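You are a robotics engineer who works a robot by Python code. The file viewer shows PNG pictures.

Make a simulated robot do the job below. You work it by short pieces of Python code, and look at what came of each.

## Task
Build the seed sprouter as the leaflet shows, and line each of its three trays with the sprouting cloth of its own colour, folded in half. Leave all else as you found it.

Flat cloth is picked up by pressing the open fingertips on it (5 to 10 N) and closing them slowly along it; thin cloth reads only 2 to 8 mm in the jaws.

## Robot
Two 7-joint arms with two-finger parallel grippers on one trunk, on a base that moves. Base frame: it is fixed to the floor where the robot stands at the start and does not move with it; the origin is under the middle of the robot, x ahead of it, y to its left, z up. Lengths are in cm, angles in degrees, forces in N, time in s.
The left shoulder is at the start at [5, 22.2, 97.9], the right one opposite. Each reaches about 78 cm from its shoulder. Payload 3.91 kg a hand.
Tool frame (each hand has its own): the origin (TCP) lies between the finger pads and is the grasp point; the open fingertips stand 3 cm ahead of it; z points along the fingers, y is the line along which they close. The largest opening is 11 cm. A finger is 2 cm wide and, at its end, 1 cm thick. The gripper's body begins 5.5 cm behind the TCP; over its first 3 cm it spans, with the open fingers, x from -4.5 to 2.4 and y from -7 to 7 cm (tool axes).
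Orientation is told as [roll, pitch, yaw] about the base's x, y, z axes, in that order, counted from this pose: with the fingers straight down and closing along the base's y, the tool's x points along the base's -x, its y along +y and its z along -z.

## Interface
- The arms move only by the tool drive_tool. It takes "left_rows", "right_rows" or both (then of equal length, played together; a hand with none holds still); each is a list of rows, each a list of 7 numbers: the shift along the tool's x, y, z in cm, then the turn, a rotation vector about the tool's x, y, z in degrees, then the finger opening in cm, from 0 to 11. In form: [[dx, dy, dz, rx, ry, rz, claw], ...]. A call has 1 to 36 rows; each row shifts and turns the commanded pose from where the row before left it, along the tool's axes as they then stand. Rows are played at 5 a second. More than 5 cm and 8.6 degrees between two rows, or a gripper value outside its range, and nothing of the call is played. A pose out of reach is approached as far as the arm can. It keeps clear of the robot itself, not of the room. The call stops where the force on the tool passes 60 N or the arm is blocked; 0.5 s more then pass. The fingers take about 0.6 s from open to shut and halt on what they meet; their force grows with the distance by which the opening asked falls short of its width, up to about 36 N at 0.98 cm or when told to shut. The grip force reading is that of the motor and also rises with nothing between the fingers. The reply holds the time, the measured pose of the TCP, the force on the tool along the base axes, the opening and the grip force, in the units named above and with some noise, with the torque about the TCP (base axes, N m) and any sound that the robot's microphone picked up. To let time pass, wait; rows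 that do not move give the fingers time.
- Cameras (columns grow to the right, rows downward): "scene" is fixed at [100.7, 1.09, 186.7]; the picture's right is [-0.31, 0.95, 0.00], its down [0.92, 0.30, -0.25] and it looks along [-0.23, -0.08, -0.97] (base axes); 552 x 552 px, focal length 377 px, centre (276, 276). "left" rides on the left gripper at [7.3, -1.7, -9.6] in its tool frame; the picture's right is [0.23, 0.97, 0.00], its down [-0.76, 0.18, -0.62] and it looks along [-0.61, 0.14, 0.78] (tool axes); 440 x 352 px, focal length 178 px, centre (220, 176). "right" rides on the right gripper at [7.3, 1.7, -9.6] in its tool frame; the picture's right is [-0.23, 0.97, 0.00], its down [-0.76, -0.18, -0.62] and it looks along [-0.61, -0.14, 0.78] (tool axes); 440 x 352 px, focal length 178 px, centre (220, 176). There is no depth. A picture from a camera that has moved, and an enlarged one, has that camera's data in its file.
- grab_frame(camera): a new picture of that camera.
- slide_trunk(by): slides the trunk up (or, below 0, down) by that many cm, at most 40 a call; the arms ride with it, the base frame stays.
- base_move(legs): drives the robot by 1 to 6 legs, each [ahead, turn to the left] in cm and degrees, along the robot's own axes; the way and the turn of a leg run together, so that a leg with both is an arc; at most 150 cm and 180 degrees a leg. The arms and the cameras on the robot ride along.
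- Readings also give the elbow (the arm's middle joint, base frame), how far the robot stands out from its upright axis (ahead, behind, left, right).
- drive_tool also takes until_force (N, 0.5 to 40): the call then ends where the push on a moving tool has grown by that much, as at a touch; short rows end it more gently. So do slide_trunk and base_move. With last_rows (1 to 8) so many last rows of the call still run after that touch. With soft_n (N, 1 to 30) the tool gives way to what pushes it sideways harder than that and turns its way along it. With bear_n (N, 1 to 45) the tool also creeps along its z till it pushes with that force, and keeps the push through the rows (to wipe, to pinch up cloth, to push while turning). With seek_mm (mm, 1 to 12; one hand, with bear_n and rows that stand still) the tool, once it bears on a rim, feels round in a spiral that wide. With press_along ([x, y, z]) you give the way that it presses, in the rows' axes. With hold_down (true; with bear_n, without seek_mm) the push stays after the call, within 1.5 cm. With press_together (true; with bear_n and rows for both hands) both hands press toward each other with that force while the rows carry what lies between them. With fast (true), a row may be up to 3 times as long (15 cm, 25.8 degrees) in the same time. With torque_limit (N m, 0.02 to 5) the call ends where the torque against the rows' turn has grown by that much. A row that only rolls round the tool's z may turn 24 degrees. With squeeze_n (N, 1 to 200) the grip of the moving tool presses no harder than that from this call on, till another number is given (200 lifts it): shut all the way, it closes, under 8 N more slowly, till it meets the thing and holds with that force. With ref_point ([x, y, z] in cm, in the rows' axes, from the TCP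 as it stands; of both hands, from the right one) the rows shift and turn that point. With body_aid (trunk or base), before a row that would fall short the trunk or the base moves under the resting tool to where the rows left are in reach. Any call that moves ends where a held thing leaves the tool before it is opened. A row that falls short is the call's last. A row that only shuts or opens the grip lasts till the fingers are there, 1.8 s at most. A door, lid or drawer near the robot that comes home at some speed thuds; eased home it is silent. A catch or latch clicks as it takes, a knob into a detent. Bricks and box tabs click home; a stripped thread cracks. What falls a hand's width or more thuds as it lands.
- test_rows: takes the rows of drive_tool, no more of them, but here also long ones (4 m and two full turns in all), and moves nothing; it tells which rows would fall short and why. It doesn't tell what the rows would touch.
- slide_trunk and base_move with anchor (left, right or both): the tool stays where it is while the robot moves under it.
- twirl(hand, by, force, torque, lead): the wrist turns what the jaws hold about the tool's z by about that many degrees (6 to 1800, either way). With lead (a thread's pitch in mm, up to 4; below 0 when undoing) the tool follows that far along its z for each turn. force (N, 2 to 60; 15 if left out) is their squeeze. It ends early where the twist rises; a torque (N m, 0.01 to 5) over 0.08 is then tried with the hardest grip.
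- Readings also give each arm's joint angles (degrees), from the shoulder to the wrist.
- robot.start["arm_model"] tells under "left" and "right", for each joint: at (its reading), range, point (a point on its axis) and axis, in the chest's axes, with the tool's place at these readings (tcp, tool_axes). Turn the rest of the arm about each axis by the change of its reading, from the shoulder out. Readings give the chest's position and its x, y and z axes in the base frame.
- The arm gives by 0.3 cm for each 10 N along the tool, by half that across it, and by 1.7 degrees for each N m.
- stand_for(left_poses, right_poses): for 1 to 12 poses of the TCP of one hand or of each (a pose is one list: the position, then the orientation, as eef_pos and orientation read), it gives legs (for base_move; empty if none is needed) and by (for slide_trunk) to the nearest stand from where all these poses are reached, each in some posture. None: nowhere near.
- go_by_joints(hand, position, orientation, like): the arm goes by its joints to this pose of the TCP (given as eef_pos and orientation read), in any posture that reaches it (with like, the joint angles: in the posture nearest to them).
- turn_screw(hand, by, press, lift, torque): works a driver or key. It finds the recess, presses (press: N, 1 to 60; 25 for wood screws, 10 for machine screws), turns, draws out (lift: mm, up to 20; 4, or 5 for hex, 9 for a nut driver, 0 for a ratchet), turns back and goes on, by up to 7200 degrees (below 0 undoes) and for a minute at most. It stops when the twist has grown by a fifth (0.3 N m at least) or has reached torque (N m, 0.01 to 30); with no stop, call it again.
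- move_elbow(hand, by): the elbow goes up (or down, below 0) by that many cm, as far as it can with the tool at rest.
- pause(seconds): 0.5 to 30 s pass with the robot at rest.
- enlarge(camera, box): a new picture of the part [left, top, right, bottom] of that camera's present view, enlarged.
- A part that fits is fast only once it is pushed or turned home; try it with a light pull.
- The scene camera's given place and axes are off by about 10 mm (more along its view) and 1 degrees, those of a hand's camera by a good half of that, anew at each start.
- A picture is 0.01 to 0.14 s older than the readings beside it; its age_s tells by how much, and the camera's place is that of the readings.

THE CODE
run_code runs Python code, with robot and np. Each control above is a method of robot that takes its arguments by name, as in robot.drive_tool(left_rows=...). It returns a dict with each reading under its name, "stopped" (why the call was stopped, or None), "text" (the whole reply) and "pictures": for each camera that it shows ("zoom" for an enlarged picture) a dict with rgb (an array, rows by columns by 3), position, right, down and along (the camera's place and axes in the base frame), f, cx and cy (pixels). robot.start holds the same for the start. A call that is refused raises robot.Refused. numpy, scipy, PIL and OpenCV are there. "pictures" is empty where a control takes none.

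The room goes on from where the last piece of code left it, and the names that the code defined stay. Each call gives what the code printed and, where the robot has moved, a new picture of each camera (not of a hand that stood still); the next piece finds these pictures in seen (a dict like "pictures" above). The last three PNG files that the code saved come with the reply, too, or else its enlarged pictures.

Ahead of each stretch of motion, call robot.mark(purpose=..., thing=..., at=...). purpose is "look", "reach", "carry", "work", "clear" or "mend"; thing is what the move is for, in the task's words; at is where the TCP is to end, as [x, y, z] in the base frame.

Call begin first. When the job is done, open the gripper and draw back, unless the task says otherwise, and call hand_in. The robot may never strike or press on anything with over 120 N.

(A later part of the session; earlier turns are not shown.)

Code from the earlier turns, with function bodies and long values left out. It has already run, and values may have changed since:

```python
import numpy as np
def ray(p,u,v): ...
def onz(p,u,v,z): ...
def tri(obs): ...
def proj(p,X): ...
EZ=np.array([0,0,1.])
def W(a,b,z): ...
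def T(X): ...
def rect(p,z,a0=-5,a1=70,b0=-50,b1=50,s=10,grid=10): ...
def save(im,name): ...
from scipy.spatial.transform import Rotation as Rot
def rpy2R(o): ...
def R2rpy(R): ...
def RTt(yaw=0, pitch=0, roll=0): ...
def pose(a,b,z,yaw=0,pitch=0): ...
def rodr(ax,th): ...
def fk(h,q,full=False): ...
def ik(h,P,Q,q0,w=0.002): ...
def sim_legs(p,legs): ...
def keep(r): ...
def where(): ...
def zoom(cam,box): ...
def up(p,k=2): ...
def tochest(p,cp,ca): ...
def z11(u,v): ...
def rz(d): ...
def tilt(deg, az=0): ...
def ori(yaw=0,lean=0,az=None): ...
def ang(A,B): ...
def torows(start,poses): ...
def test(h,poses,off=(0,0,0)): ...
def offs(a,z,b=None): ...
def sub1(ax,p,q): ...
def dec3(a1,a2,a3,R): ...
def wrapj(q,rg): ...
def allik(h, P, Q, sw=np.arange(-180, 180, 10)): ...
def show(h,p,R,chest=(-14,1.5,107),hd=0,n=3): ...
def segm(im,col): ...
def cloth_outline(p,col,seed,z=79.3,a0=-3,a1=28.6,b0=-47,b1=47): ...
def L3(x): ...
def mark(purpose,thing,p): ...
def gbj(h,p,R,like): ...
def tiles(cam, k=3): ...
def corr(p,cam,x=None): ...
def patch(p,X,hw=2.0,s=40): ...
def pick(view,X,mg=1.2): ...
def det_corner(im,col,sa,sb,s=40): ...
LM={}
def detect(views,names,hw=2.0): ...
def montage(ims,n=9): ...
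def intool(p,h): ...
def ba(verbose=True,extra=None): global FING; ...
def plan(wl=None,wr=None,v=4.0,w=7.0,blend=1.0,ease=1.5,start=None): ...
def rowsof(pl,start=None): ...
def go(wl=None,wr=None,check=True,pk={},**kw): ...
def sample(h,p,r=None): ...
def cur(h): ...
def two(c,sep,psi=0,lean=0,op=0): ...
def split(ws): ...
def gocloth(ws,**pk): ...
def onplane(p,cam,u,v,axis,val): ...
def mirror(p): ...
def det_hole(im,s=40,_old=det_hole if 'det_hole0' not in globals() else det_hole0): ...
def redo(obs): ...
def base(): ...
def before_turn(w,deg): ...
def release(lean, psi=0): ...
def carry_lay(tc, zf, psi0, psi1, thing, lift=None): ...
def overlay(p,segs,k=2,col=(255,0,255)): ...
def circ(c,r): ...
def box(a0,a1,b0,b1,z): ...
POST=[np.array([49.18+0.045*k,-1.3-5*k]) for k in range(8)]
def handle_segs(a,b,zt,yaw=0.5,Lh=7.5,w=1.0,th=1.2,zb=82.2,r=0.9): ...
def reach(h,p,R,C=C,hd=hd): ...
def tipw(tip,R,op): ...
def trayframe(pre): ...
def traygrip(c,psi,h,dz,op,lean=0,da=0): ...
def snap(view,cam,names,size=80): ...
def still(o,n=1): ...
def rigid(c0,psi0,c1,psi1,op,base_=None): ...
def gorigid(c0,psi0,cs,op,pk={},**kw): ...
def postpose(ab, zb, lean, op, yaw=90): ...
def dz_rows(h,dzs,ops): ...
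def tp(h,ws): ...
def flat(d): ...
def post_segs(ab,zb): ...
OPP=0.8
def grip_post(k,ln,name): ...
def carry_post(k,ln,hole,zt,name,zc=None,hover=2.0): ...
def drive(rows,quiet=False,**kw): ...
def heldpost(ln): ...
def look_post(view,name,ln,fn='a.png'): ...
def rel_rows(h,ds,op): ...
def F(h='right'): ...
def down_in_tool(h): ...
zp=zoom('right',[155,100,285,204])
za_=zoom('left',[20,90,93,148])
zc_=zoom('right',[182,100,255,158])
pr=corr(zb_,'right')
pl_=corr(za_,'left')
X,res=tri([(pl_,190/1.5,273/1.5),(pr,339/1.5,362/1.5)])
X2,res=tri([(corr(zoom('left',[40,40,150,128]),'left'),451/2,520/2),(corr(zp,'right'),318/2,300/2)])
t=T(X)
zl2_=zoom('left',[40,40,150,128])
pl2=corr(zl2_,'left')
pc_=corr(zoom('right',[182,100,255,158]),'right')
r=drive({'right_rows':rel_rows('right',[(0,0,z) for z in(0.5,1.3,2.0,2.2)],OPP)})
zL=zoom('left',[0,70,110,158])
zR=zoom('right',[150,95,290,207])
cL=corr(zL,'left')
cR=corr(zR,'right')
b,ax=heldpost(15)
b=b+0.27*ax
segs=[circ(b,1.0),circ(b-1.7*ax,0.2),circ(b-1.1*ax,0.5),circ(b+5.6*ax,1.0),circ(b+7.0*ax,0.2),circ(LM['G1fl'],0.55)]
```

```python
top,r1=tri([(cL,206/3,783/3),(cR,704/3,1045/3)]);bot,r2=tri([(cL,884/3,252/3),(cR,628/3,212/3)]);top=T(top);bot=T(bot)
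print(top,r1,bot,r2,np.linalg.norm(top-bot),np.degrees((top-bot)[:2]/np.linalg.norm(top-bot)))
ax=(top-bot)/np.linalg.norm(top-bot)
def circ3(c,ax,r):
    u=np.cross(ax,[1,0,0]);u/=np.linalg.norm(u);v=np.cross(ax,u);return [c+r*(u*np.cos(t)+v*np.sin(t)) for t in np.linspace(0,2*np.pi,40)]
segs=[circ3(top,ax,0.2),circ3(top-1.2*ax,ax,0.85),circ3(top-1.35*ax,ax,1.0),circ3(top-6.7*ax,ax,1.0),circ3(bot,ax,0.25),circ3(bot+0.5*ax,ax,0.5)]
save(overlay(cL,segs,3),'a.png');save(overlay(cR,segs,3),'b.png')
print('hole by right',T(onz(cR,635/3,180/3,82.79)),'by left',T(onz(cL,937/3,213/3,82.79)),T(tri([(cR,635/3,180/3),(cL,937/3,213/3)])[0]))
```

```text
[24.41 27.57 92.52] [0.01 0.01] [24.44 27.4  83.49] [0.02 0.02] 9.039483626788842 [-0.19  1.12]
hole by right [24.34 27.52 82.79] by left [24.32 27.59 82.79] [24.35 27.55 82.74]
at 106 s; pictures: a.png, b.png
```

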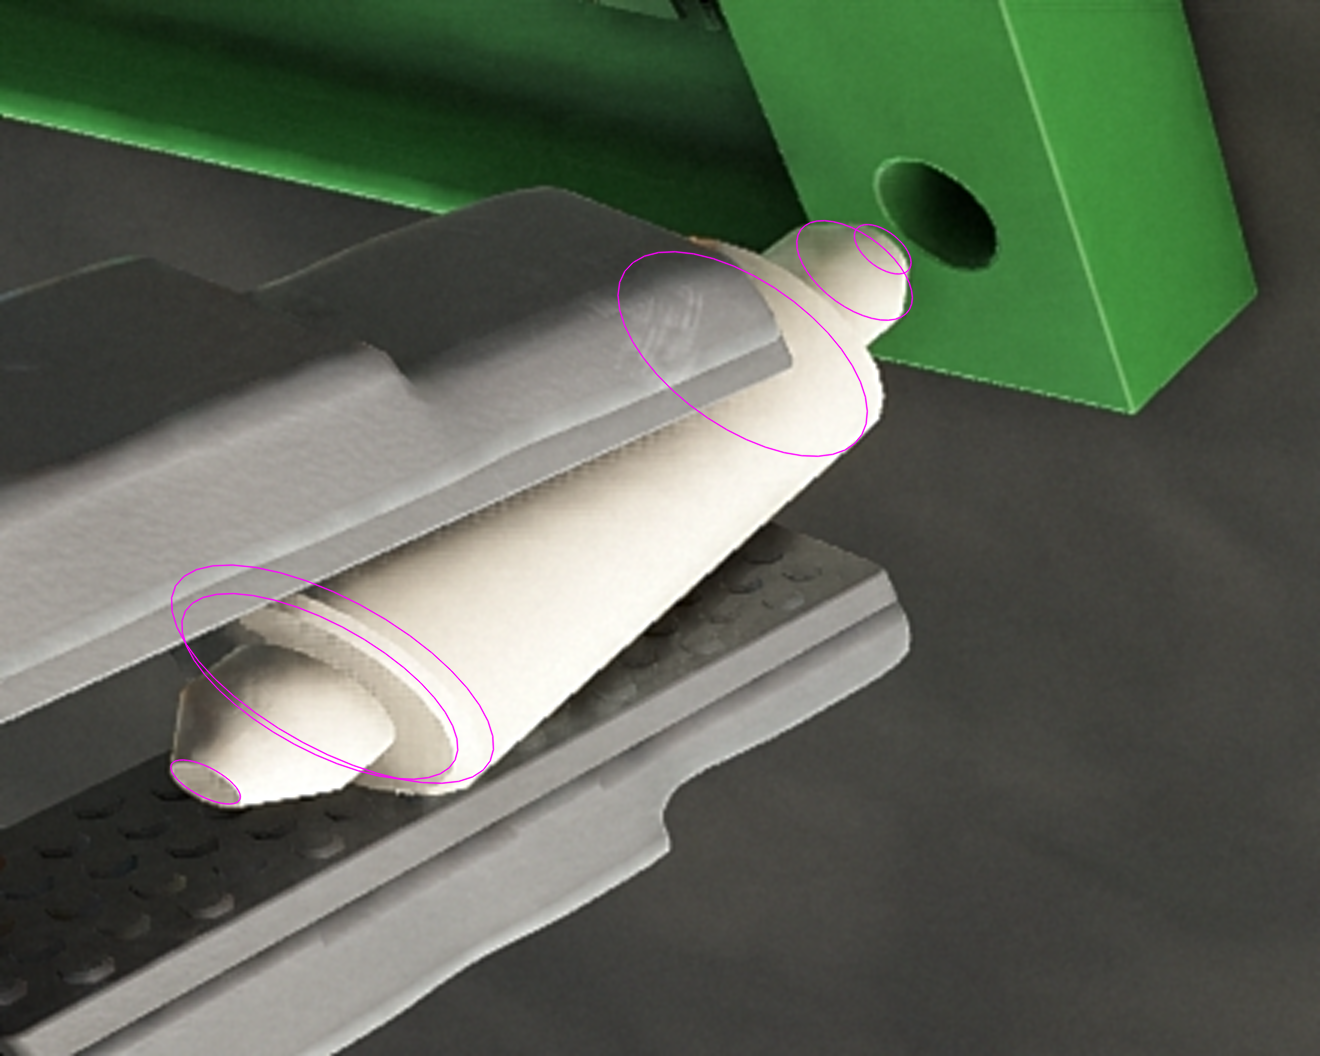

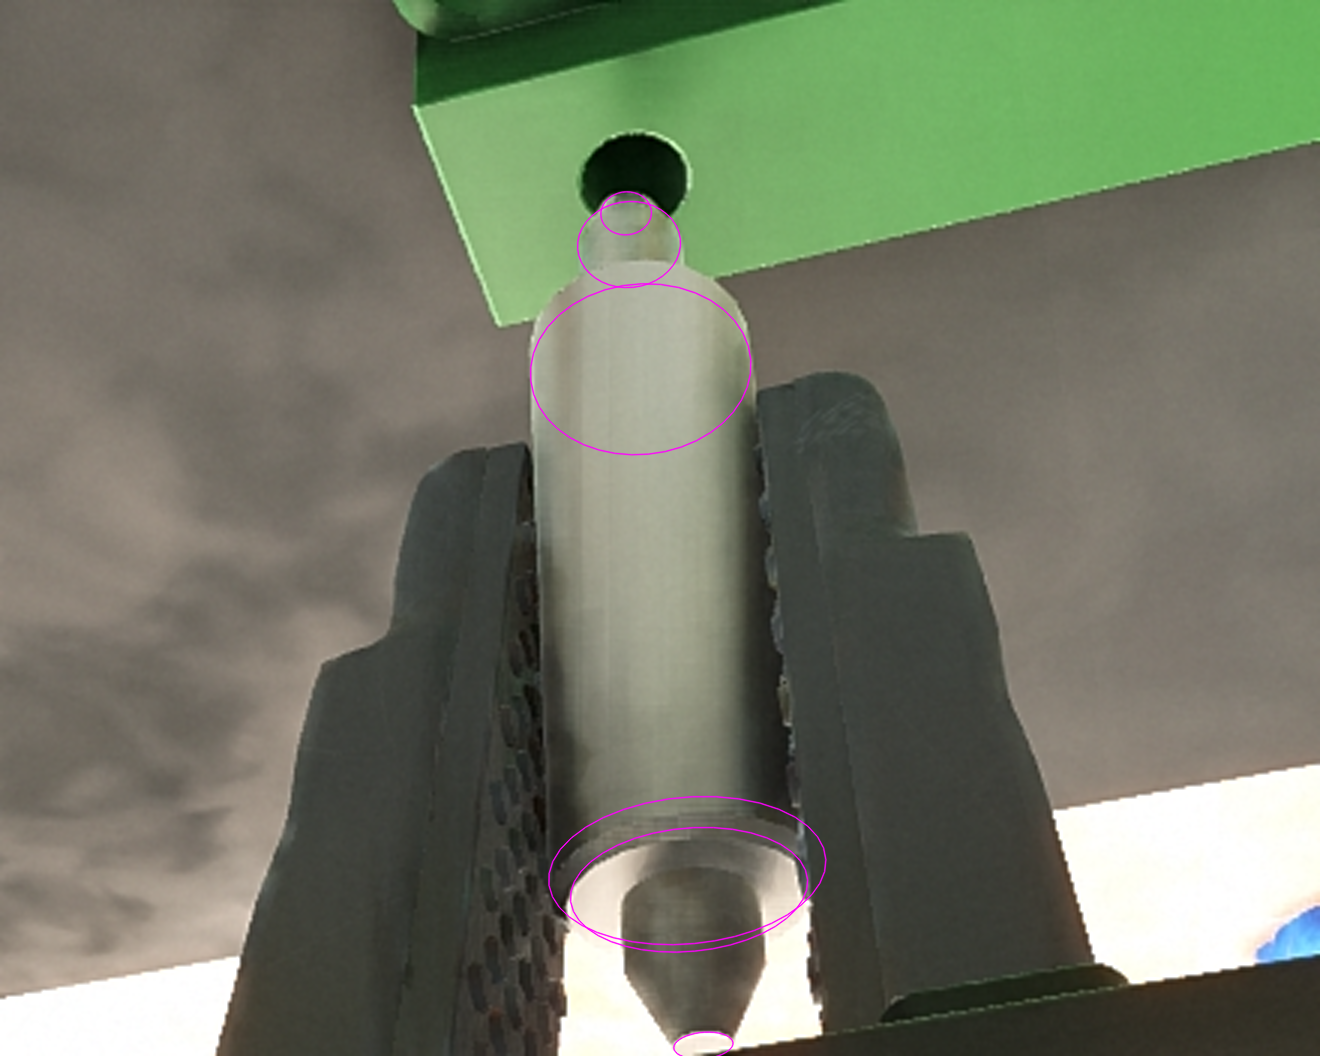

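```python
P,R,_=cur('right');HP=dict(bot=R.T@(bot-P),ax=R.T@ax)     # the post in the tool frame
def held(): 
    P,R,_=cur('right');return P+R@HP['bot'],R@HP['ax']
def align_to(ax):
    v=np.cross(ax,EZ);return Rot.from_rotvec(v/max(np.linalg.norm(v),1e-9)*np.arcsin(min(1,np.linalg.norm(v)))).as_matrix()
Rn=align_to(ax)@R;hole=np.array([24.35,27.53,82.77])
def at_tip(z): return (np.array([hole[0],hole[1],z])-Rn@HP['bot'],Rn,OPP)
mark('mend','post 1',at_tip(80.9)[0])
ws=[at_tip(z) for z in [83.3,83.0]+list(np.arange(82.75,80.2,-0.25))]
r=drive({'right_rows':torows(cur('right'),ws)},until_force=5);print(held(),F());print(r['text'][-400:])
```

```text
t 109.4 stopped stopped in row 13 (right hand): the force on the tool changed by as much as was asked; the commanded pose now lies on the row's line, as far along as the tool got ["stopped in row 13 (right hand): the force on the tool changed by as much as was asked; the commanded pose now lies on the row's line, as far along as the tool got"]
(array([24.35, 27.49, 80.82]), array([-0.,  0.,  1.])) [-4.64  1.45 -0.5 ]
n, up): [-40.9, 7.4]
robot x, y, heading: [137.25, -31.34, -154.3]
stands out: [51.0, 29.0, 54.0, 29.0]
chest position: [137.15, -31.08, 116.66]
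chest axes: [[-0.9009, -0.434, 0.0], [0.434, -0.9009, 0.0], [0.0, 0.0, 1.0]]
stops so far: 1
stopped in row 13 (right hand): the force on the tool changed by as much as was asked; the commanded pose now lies on the row's line, as far along as the tool got
at 109 s; pictures: scene, right
```

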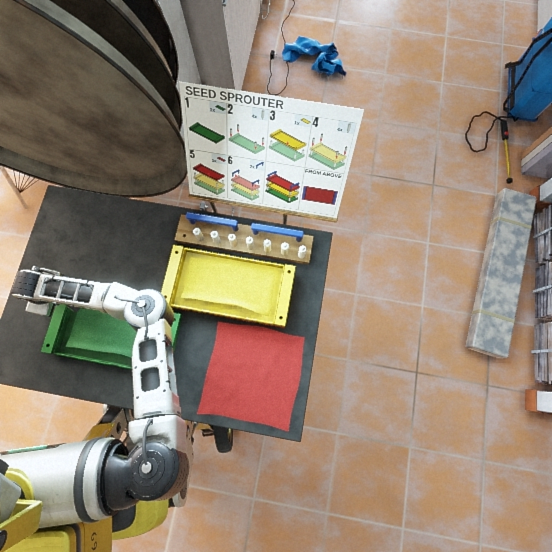

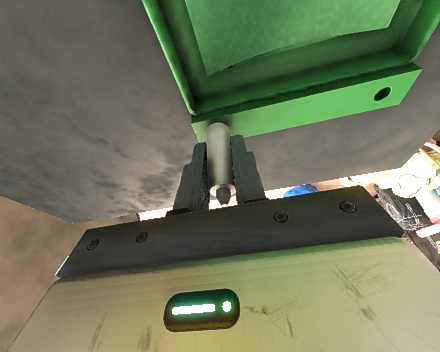

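```python
mark('work','post 1',cur('right')[0])
r=drive({'right_rows':rel_rows('right',[(0,0,-z) for z in(0.4,0.8,1.2,1.5,1.5,1.5,1.5)],OPP)});print(held(),F())
zp1=zoom('left',[40,40,150,128])
r=drive({'right_rows':rel_rows('right',[(0,0,z) for z in(0.6,1.2,1.6,1.9,1.9,1.9,1.9)],OPP)});print(held(),F(),r.get('right_mean force'))
pl2=corr(zoom('left',[40,40,150,128]),'left');pc_=corr(zoom('right',[182,100,255,158]),'right')
segs=[circ((24.35,27.55,82.79),1.0),box(9.5,26.2,26.1,29.0,82.79)]
save(np.hstack([overlay(pl2,segs,2),overlay(pc_,segs,2)]),'a.png');save(overlay(corr(zp1,'left'),segs,2),'b.png')
```

```text
t 110.9 stopped None []
(array([24.35, 27.53, 80.82]), array([-0., -0.,  1.])) [-5.24 -4.32 27.5 ]
t 112.4 stopped None []
(array([24.35, 27.5 , 81.27]), array([-0.,  0.,  1.])) [-3.82  0.83 -1.7 ] [3.74, -0.39, -1.8]
at 112 s; pictures: scene, right, a.png, b.png
```

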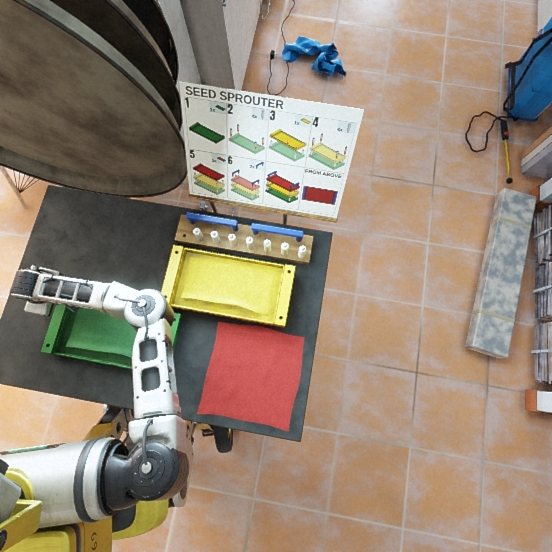

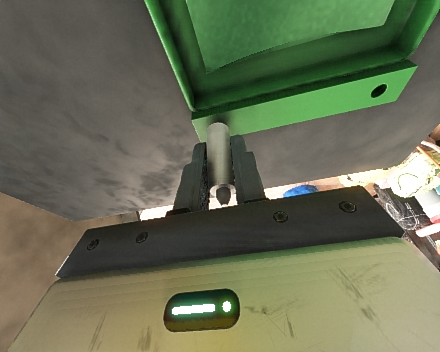

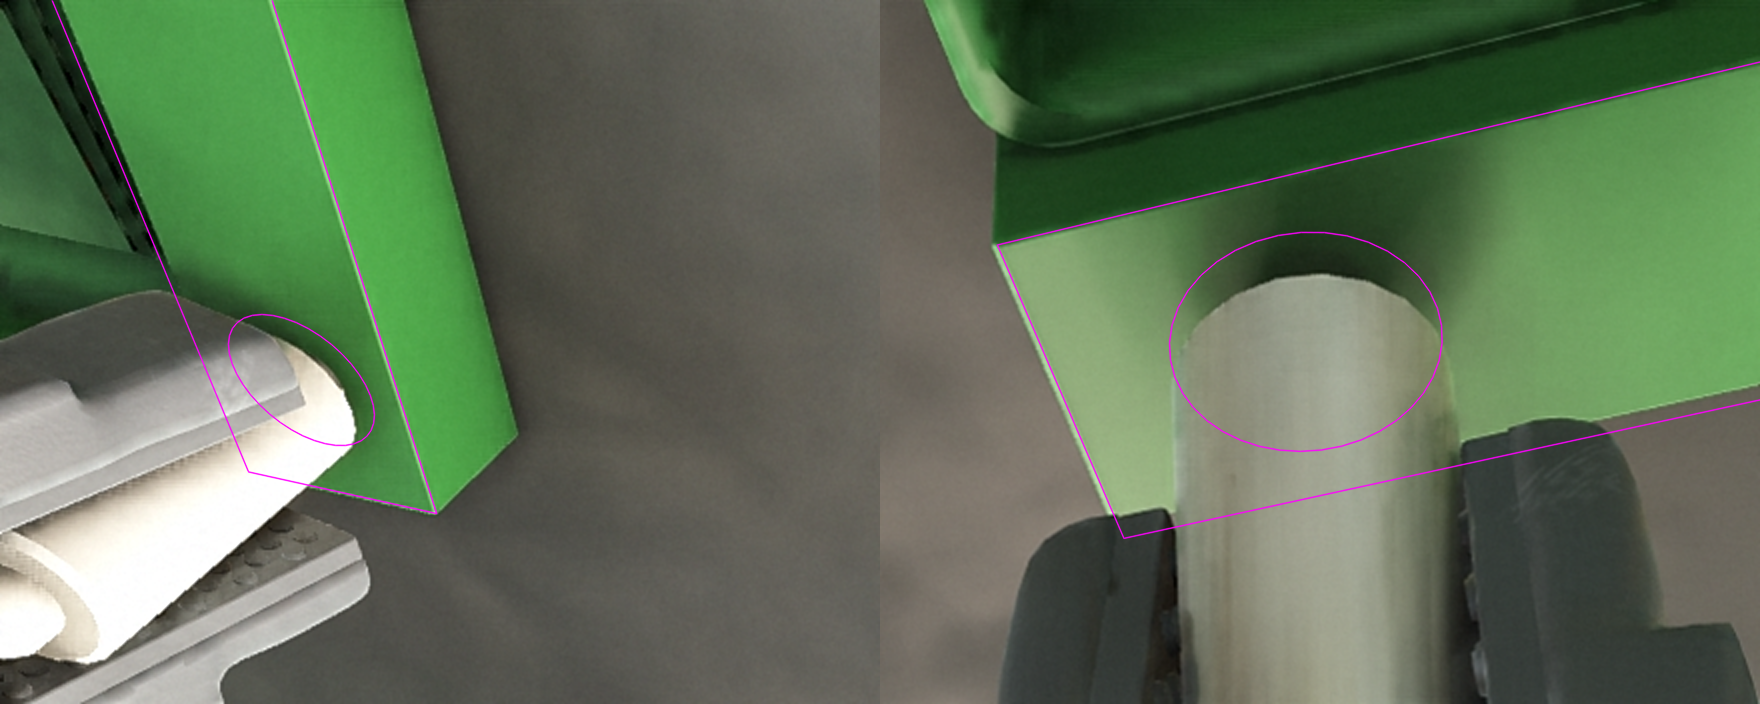

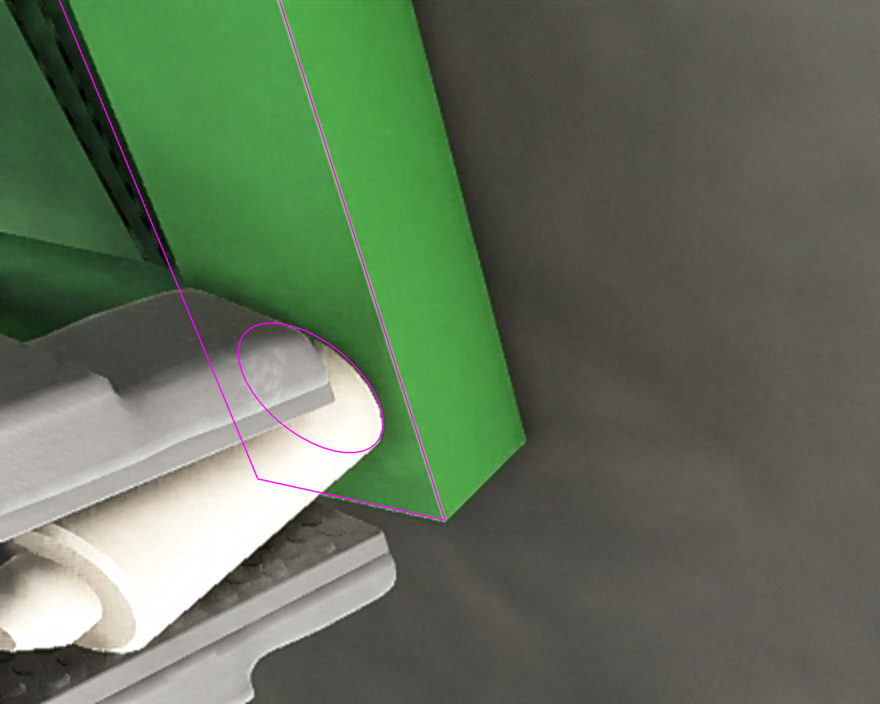

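```python
def leave_and_reach(k,ln,name,prev,zc=None,unload=0.0):
    # open, rise off the post, and fly to above the next post in the rack
    P,R,_=cur('right');mark('clear',prev,P+[0,0,7])
    pre=[(P+[0,0,unload],R,OPP)] if unload else []
    P=P+[0,0,unload];pre+=[(P,R,2.6),(P,R,3.2)]
    zc=zc or max(P[2]+7.5,96.0);hov=postpose(POST[k],89.3,ln,3.2);top=postpose(POST[k]+[-2,0],zc-4.8,ln,3.2)
    pl=plan(None,[(P+[0,0,6.3],R,3.2),(np.r_[P[:2]+0.1*(top[0][:2]-P[:2]),zc],R,3.2),top,hov],start={'right':(P,R,3.2)},v=[2.5,3,4,2.2],blend=1.2,ease=1.5)
    return pre,pl['right']
def play_right(poses,start=None,check=True,**kw):
    rows={'right_rows':torows(start or cur('right'),poses)}
    if check:
        t=robot.test_rows(**rows)['text'];assert 'every row' in t,t
    return drive(rows,quiet=True,**kw)
def next_post(k,ln,name,prev,unload=0.0):
    pre,fly=leave_and_reach(k,ln,name,prev,unload=unload)
    P,R,_=cur('right');n=len(pre)+4
    rows=torows((P,R),pre+fly);t=robot.test_rows(right_rows=rows)['text'];assert 'every row' in t,t
    mark('reach',name,fly[-1][0]);r=drive({'right_rows':rows},quiet=True)
    print('over post',k,cur('right')[0]-fly[-1][0],ang(cur('right')[1],fly[-1][1]));return r
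mark('work','post 1',cur('right')[0]-[0,0,0.45])
r=drive({'right_rows':rel_rows('right',[(0,0,-z) for z in(0.3,0.55,0.55)],OPP)});print(held(),F())
next_post(1,15,'post 2','post 1')
zp=zoom('right',[150,20,290,132+40])
def post_segs(ab,zb): return [circ((ab[0],ab[1],zb),1.0),circ((ab[0],ab[1],zb+5.9),0.95),circ((ab[0],ab[1],zb+7.05),0.2)]
segs=sum([post_segs(p,81.97) for p in POST[1:3]],[])
save(overlay(corr(zp,'right'),segs,2),'a.png')
segs=post_segs(LM['G1fl'],82.77)+[box(9.5,26.2,26.1,29.0,82.79)]
save(np.hstack([overlay(corr(zoom('left',[0,50,150,170]),'left'),segs,1.57)[:552],overlay(corr(zoom('scene',[30,265,100,335]),'scene'),segs,1)]),'b.png')
```

```text
t 113.1 stopped None []
(array([24.37, 27.51, 80.82]), array([-0.,  0.,  1.])) [-2.94  0.61  2.4 ]
over post 1 [-0.07  0.01 -0.18] 0.2828426406755677
at 118 s; pictures: scene, right, a.png, b.png
```

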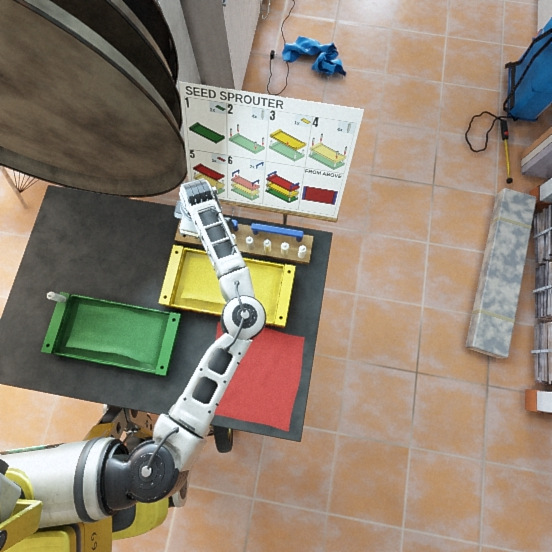

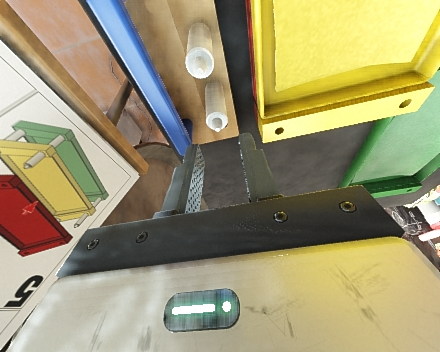

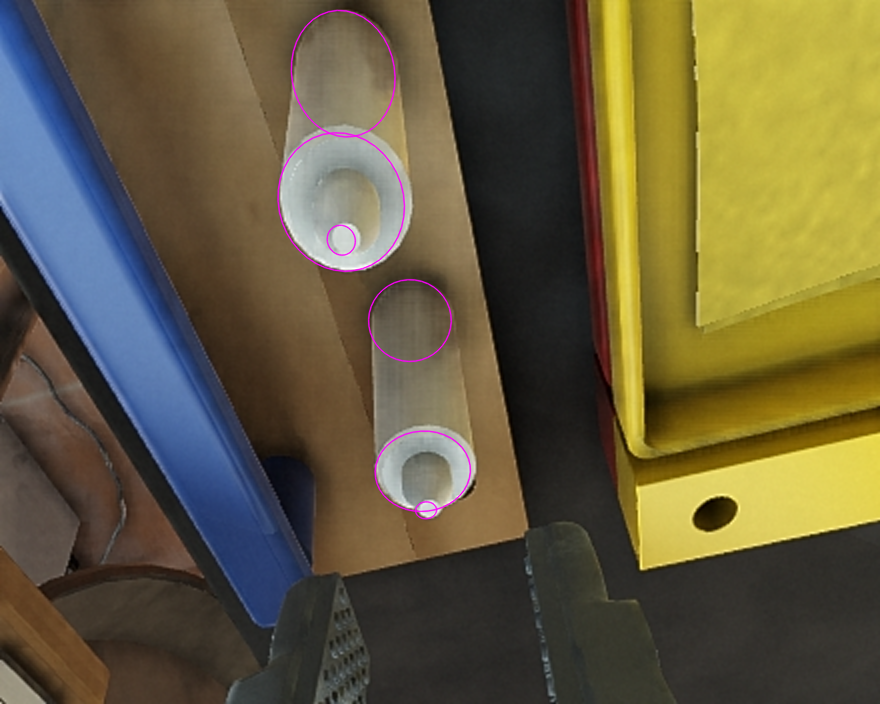

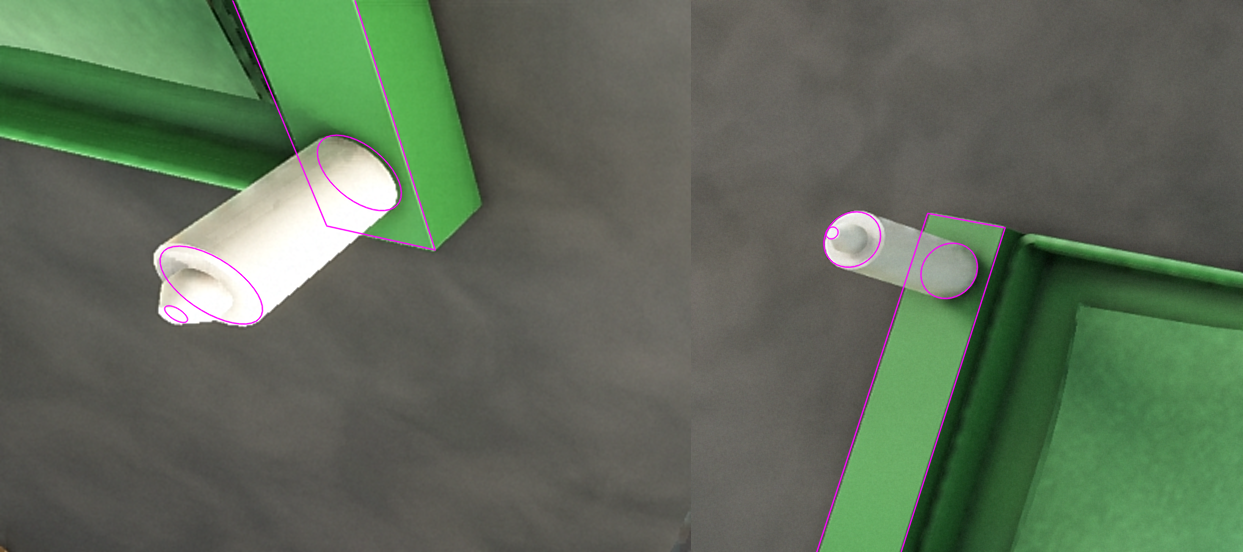

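```python
def look_post(view,name,ln,fn='a.png'):
    D,ims=snap(view,'right',[name]);zp=zoom('right',[160,95,290,199]);b,ax=heldpost(ln)
    segs=[circ(b-0.2*ax,1.0),circ(b-2.2*ax,0.25),circ(b+6.8*ax,0.2),circ(LM[name],0.55)]
    im=overlay(corr(zp,'right'),segs,2)
    if ims: im[:160,:160]=ims[0]
    save(im,fn)
    if D: X=T(onz(corr(D[0][2],'right'),*D[0][3],LM[name][2]));print('hole seen',X,'model',LM[name],'peg',b-2.2*ax);return X
def insert_post(hole,zt,ln,name,push=0.6):
    mark('work',name,postpose(hole[:2],zt+0.23,ln,OPP)[0])
    z0=heldpost(ln)[0][2];zs=np.r_[np.linspace(z0-0.3,zt+0.45,5),zt+0.1,zt+0.23-push,zt+0.23-push]
    r=play_right([postpose(hole[:2],z,ln,OPP) for z in zs],check=False,until_force=20)
    b,ax=heldpost(ln);print('seat',b-[hole[0],hole[1],zt+0.23],F(),r['stopped']);return b[2]-(zt+0.23)
grip_post(1,15,'post 2')
carry_post(1,15,LM['G1nl']+[0,-0.08,0],82.79,'post 2',zc=92.5,hover=2.9)
hs=look_post('R12','G1nl',15)
```

```text
grip 1.89 36.3 [ 0.   -0.03  0.01] [0.6, -1.3, 0.3]
hover [0.06 0.14 0.03] 0.09999999999999626 1.89 [-1.19 -0.54  0.  ]
hole seen [11.39 27.47 82.79] model [11.33 27.59 82.79] peg [11.4  27.64 83.52]
at 125 s; pictures: scene, right, a.png
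```

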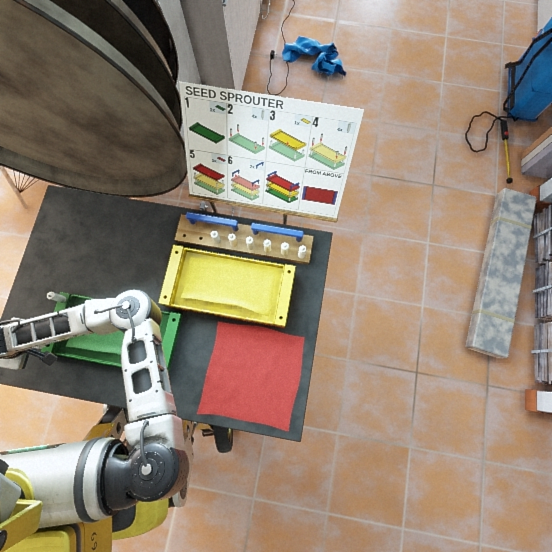

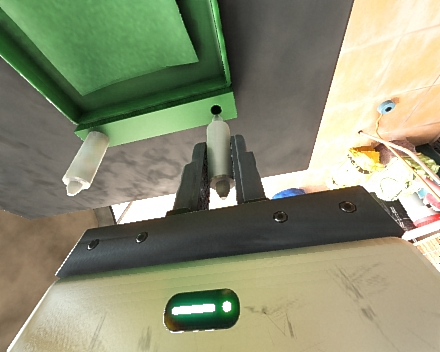

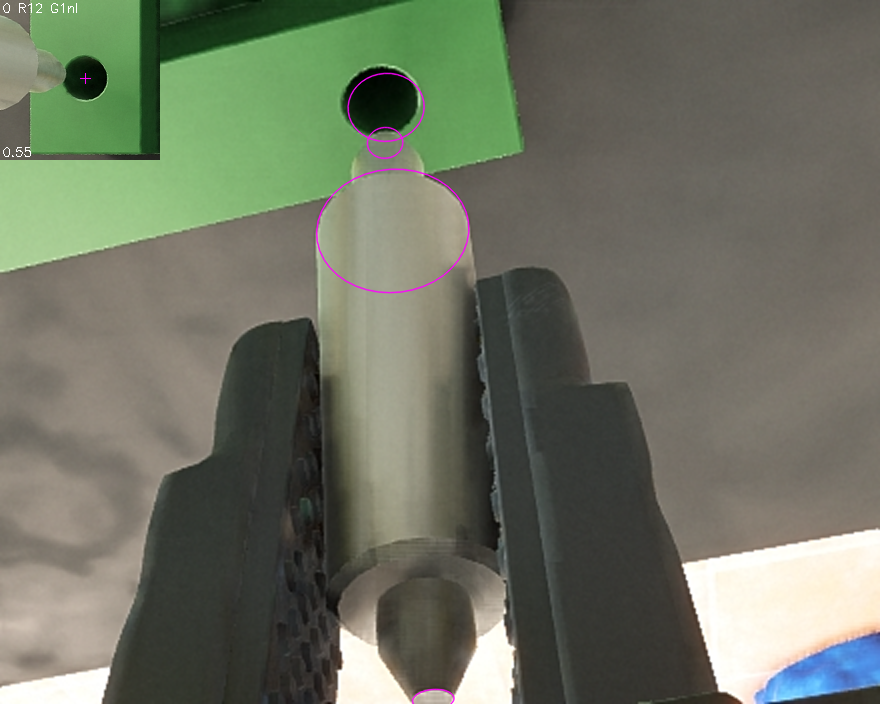

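```python
e=insert_post(hs,82.79,15,'post 2')
assert abs(e)<0.25
def next_post(k,ln,name,prev):
    # the commanded pose lies under the measured one by the press: start the rows from there
    P,R,_=cur('right');sag=max(0,F()[2]+1.0)*0.052
    pre,fly=leave_and_reach(k,ln,name,prev)
    rows=torows((P-[0,0,sag],R),[(P-[0,0,0.05],R,OPP)]+pre+fly);t=robot.test_rows(right_rows=rows)['text'];assert 'every row' in t,t
    r=drive({'right_rows':rows[:7]+[]},quiet=True) if False else None
    mark('reach',name,fly[-1][0]);r=drive({'right_rows':rows},quiet=True)
    print('over post',k,cur('right')[0]-fly[-1][0],ang(cur('right')[1],fly[-1][1]),len(rows))
    zp=zoom('right',[150,20,290,172]);save(overlay(corr(zp,'right'),post_segs(POST[k],81.97),2),'b.png');return r
next_post(7,-15,'post 3','post 2')
```

```text
seat [-0.   -0.02  0.06] [-1.46 -2.52 16.9 ] None
over post 7 [-0.06 -0.07  0.19] 0.3173412764095662 28
at 133 s; pictures: scene, right, b.png
```

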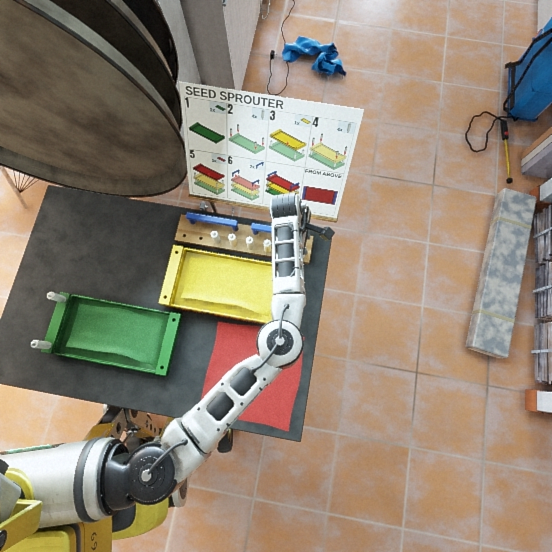

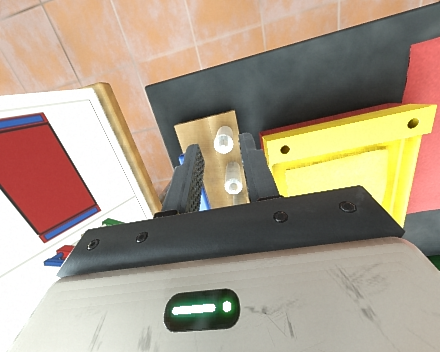

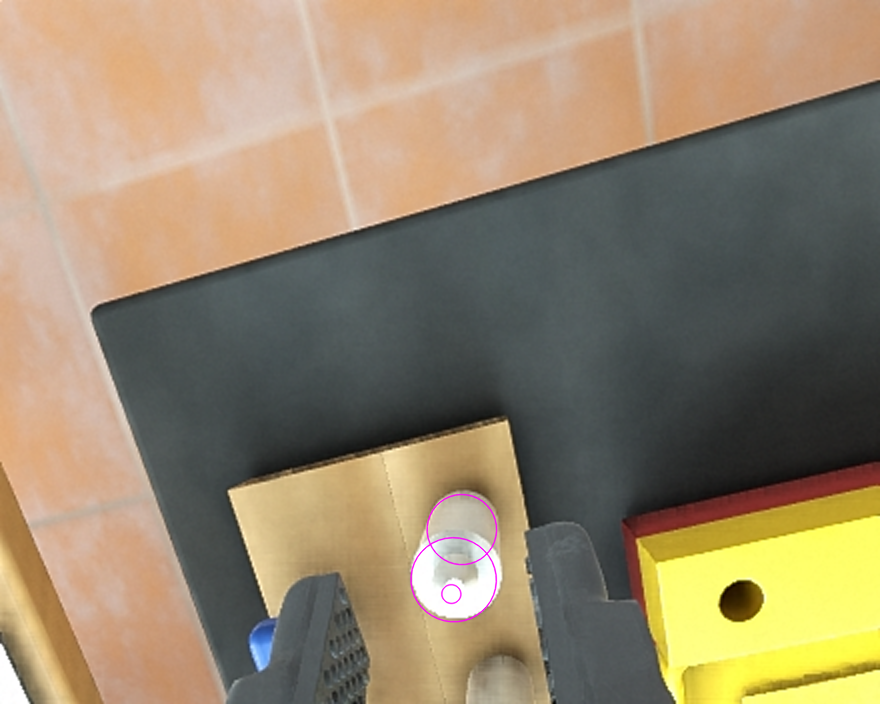

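```python
for k in(4,5,6,7): POST[k]=POST[k]+np.array([-0.04,-0.07])
grip_post(7,-15,'post 3')
carry_post(7,-15,LM['G1fr'],82.79,'post 3',zc=92.0,hover=2.9)
hs=look_post('R13','G1fr',-15)
D,ims=snap('R13b','right',['G1nr']);save(montage(ims),'c.png')
if D: print(T(onz(corr(D[0][2],'right'),*D[0][3],82.79)),LM['G1nr'])
```

```text
grip 1.89 36.6 [0.03 0.05 0.05] [1.1, 1.2, 0.2]
hover [ 0.03  0.06 -0.13] 0.14142134726242728 1.89 [-0.95  1.14 -0.7 ]
hole seen [23.7  -3.67 82.79] model [24.38 -4.61 82.79] peg [24.41 -4.56 83.36]
[11.36 -4.66 82.79] [11.41 -4.63 82.79]
at 139 s; pictures: scene, right, a.png, c.png
```

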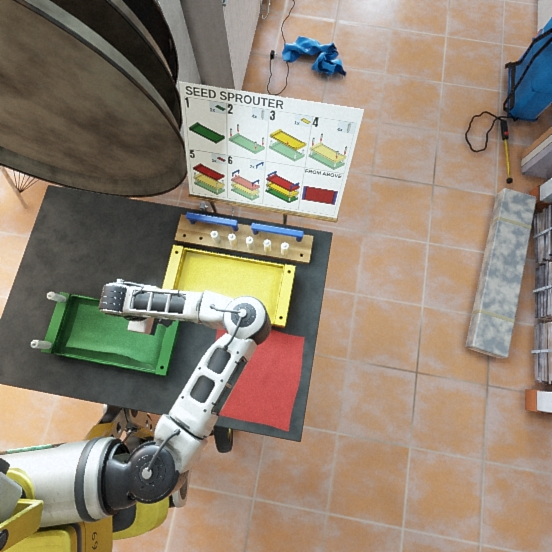

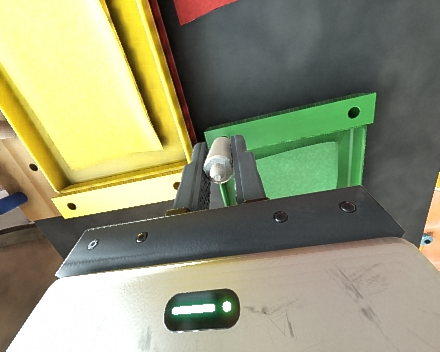

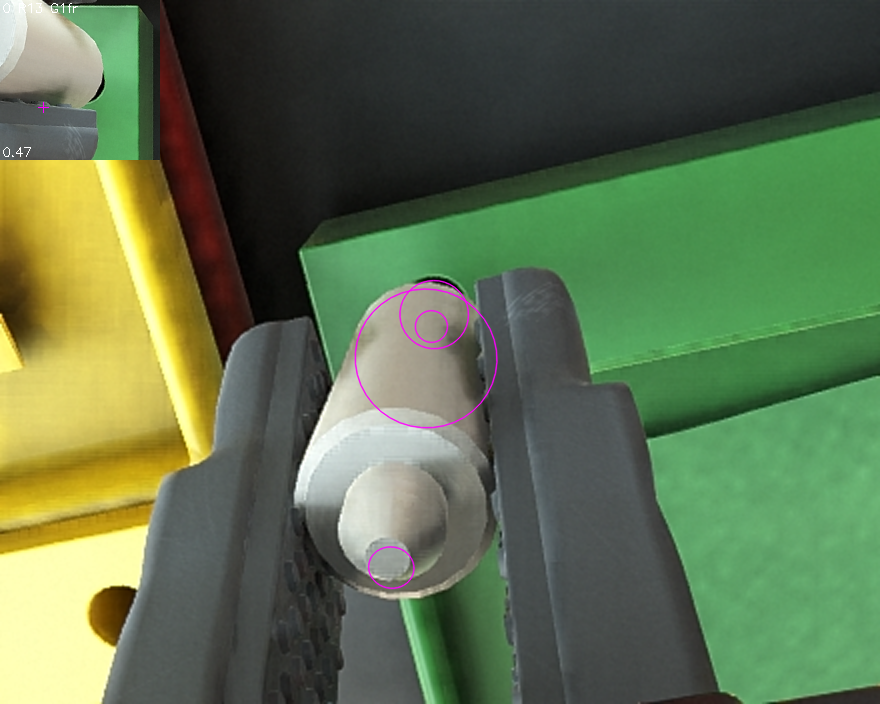

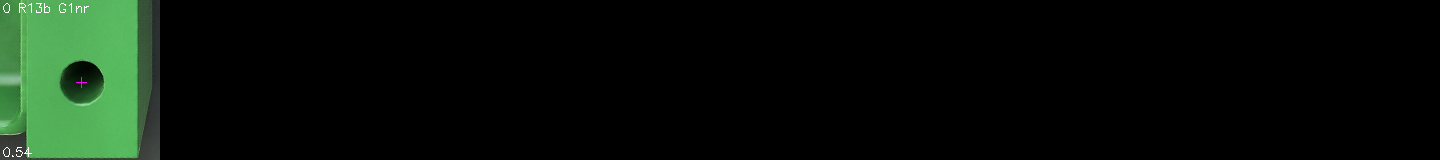

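```python
e=insert_post(np.array([24.34,-4.58]),82.79,-15,'post 3',push=0.5)
assert abs(e)<0.25
next_post(6,-15,'post 4','post 3')
grip_post(6,-15,'post 4')
carry_post(6,-15,np.array([11.36,-4.62]),82.79,'post 4',zc=93.0,hover=2.9)
hs=look_post('R14','G1nr',-15);where()
```

```text
seat [ 0.05 -0.05  0.06] [-2.54 -2.27 16.4 ] None
over post 6 [0.05 0.01 0.33] 0.315324034831533 18
grip 1.89 36.2 [-0.03  0.02 -0.08] [1.7, 0.3, 1.2]
hover [ 0.07  0.11 -0.01] 0.14142134726242778 1.89 [-2.29  0.92  0.8 ]
hole seen [10.84 -4.56 82.79] model [11.41 -4.63 82.79] peg [11.42 -4.52 83.48]
base [-15.33   1.84] 17.8 chest [-15.26   1.58 116.85]
left [20.05 44.88 97.12] [  0.2 -10.4  -0.2] open 4.97 grip 0.0 F [0. 0. 0.] q [96.6, 63.3, -100.3, 102.7, 87.9, -75.5, 21.7] elbow [-10.85  53.37 118.2 ]
right [11.3  -4.18 90.4 ] [ 0.1 15.1 90. ] open 1.89 grip 35.7 F [-2.29  0.92  0.8 ] q [83.3, 33.1, -104.2, 136.6, 81.3, -94.6, 33.0] elbow [ 25.34 -24.14 113.3 ]
at 152 s; pictures: scene, right, b.png, a.png
```

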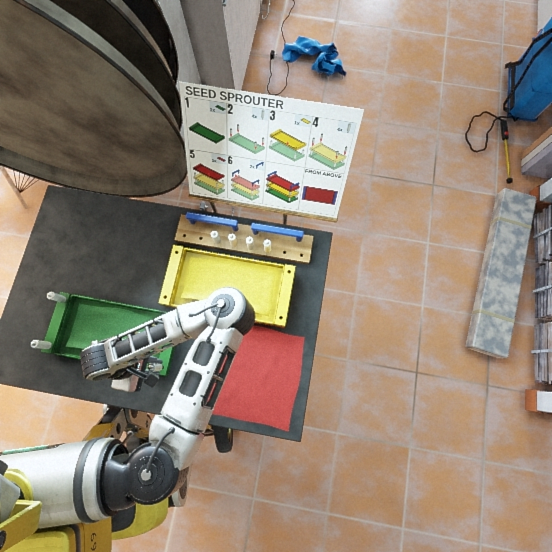

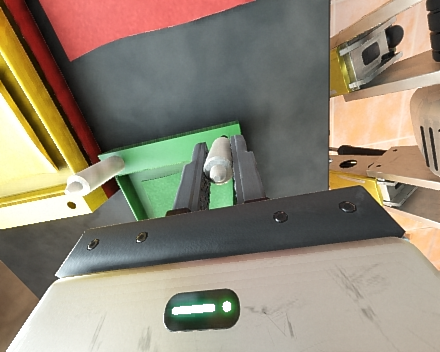

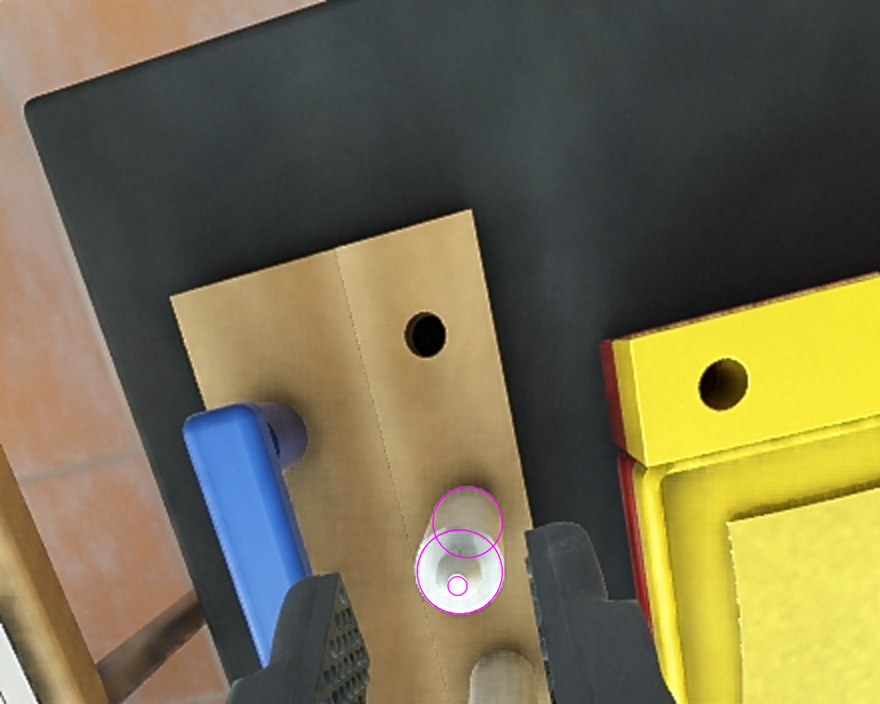

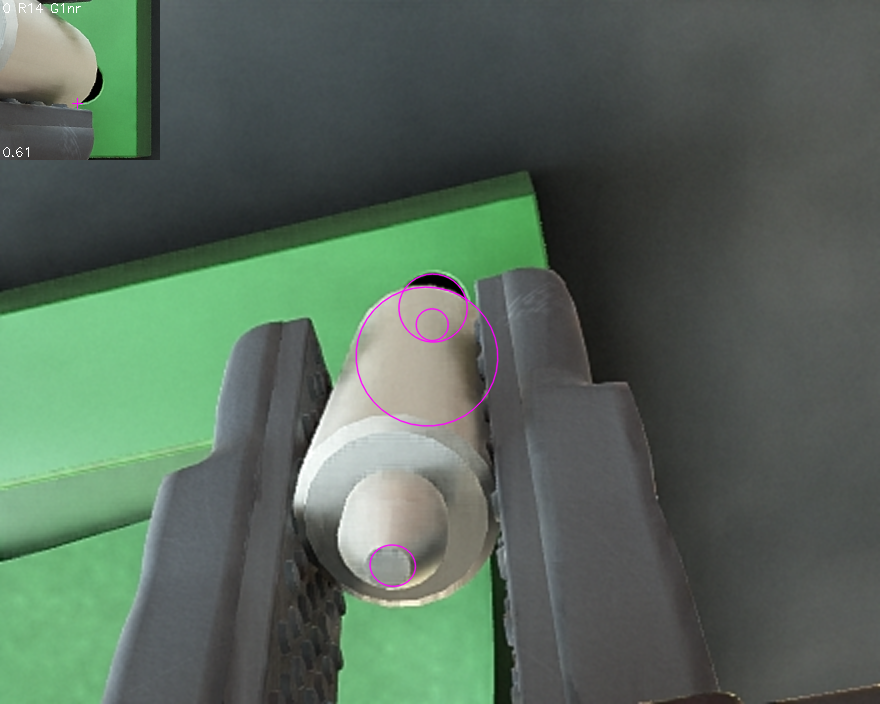

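```python
e=insert_post(np.array([11.38,-4.64]),82.79,-15,'post 4',push=0.45)
assert abs(e)<0.25
yc,ypsi,_=trayframe('Y0');TURN=-16.5
gl=before_turn(traygrip(yc,ypsi,'left',7.5,5),TURN);gr=before_turn(traygrip(yc,ypsi,'right',7.5,5),TURN)
P,R,_=cur('right');sag=max(0,F()[2]+1.0)*0.052;PL,RL,oL=cur('left')
pre=[(P-[0,0,0.05],R,OPP),(P,R,2.6),(P,R,3.2)]
pl=plan([(PL+[1,-1,0.5],RL,5),(PL+[3,-4,1],RL,5),gl],[(P+[0,0,6.3],R,3.2),(P+[2,-1,9],R,3.4),gr],start={'right':(P,R,3.2)},v=[2.5,3,4],w=7.5,blend=1.2)
rows={'right_rows':torows((P-[0,0,sag],R),pre+pl['right']),'left_rows':torows((PL,RL),[(PL,RL,5)]*3+pl['left'])}
t=robot.test_rows(**rows)['text'];print(t,len(rows['left_rows']));assert 'every row' in t
mark('reach','yellow tray',traygrip(yc,ypsi,'right',-1.7,5)[0]);r=drive(rows)
assert not r['stopped']
r=keep(robot.base_move(legs=[[0,TURN]]));print(r['stopped'],r['time']);where()
zs4=zoom('scene',[20,265,200,400]);segs=sum([post_segs(LM['G1'+n],82.77) for n in('nl','fl','nr','fr')],[])
save(overlay(corr(zs4,'scene'),segs,2),'a.png')
```

```text
seat [ 0.    0.   -0.04] [-1.32 -1.53 13.7 ] None
every row is in reach 19
t 158.3 stopped None []
None 159.9
base [-15.39   1.59] 1.1 chest [-15.27   1.56 116.78]
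left [36.35 -2.15 96.3 ] [ 0.1  0.1 -0.3] open 4.97 grip 0.0 F [-0.04 -0.3   0.9 ] q [91.3, -3.3, -96.0, 54.8, 94.7, -86.0, 56.5] elbow [ 18.95  20.77 117.3 ]
right [ 36.2  -33.83  96.54] [ 0.1 -0.2 -0.3] open 4.98 grip 0.0 F [-1.41  1.51 -0.7 ] q [90.3, 55.7, -92.9, 78.5, 90.7, -87.2, 24.1] elbow [  9.   -43.68 116.8 ]
at 160 s; pictures: scene, right, left, a.png
```

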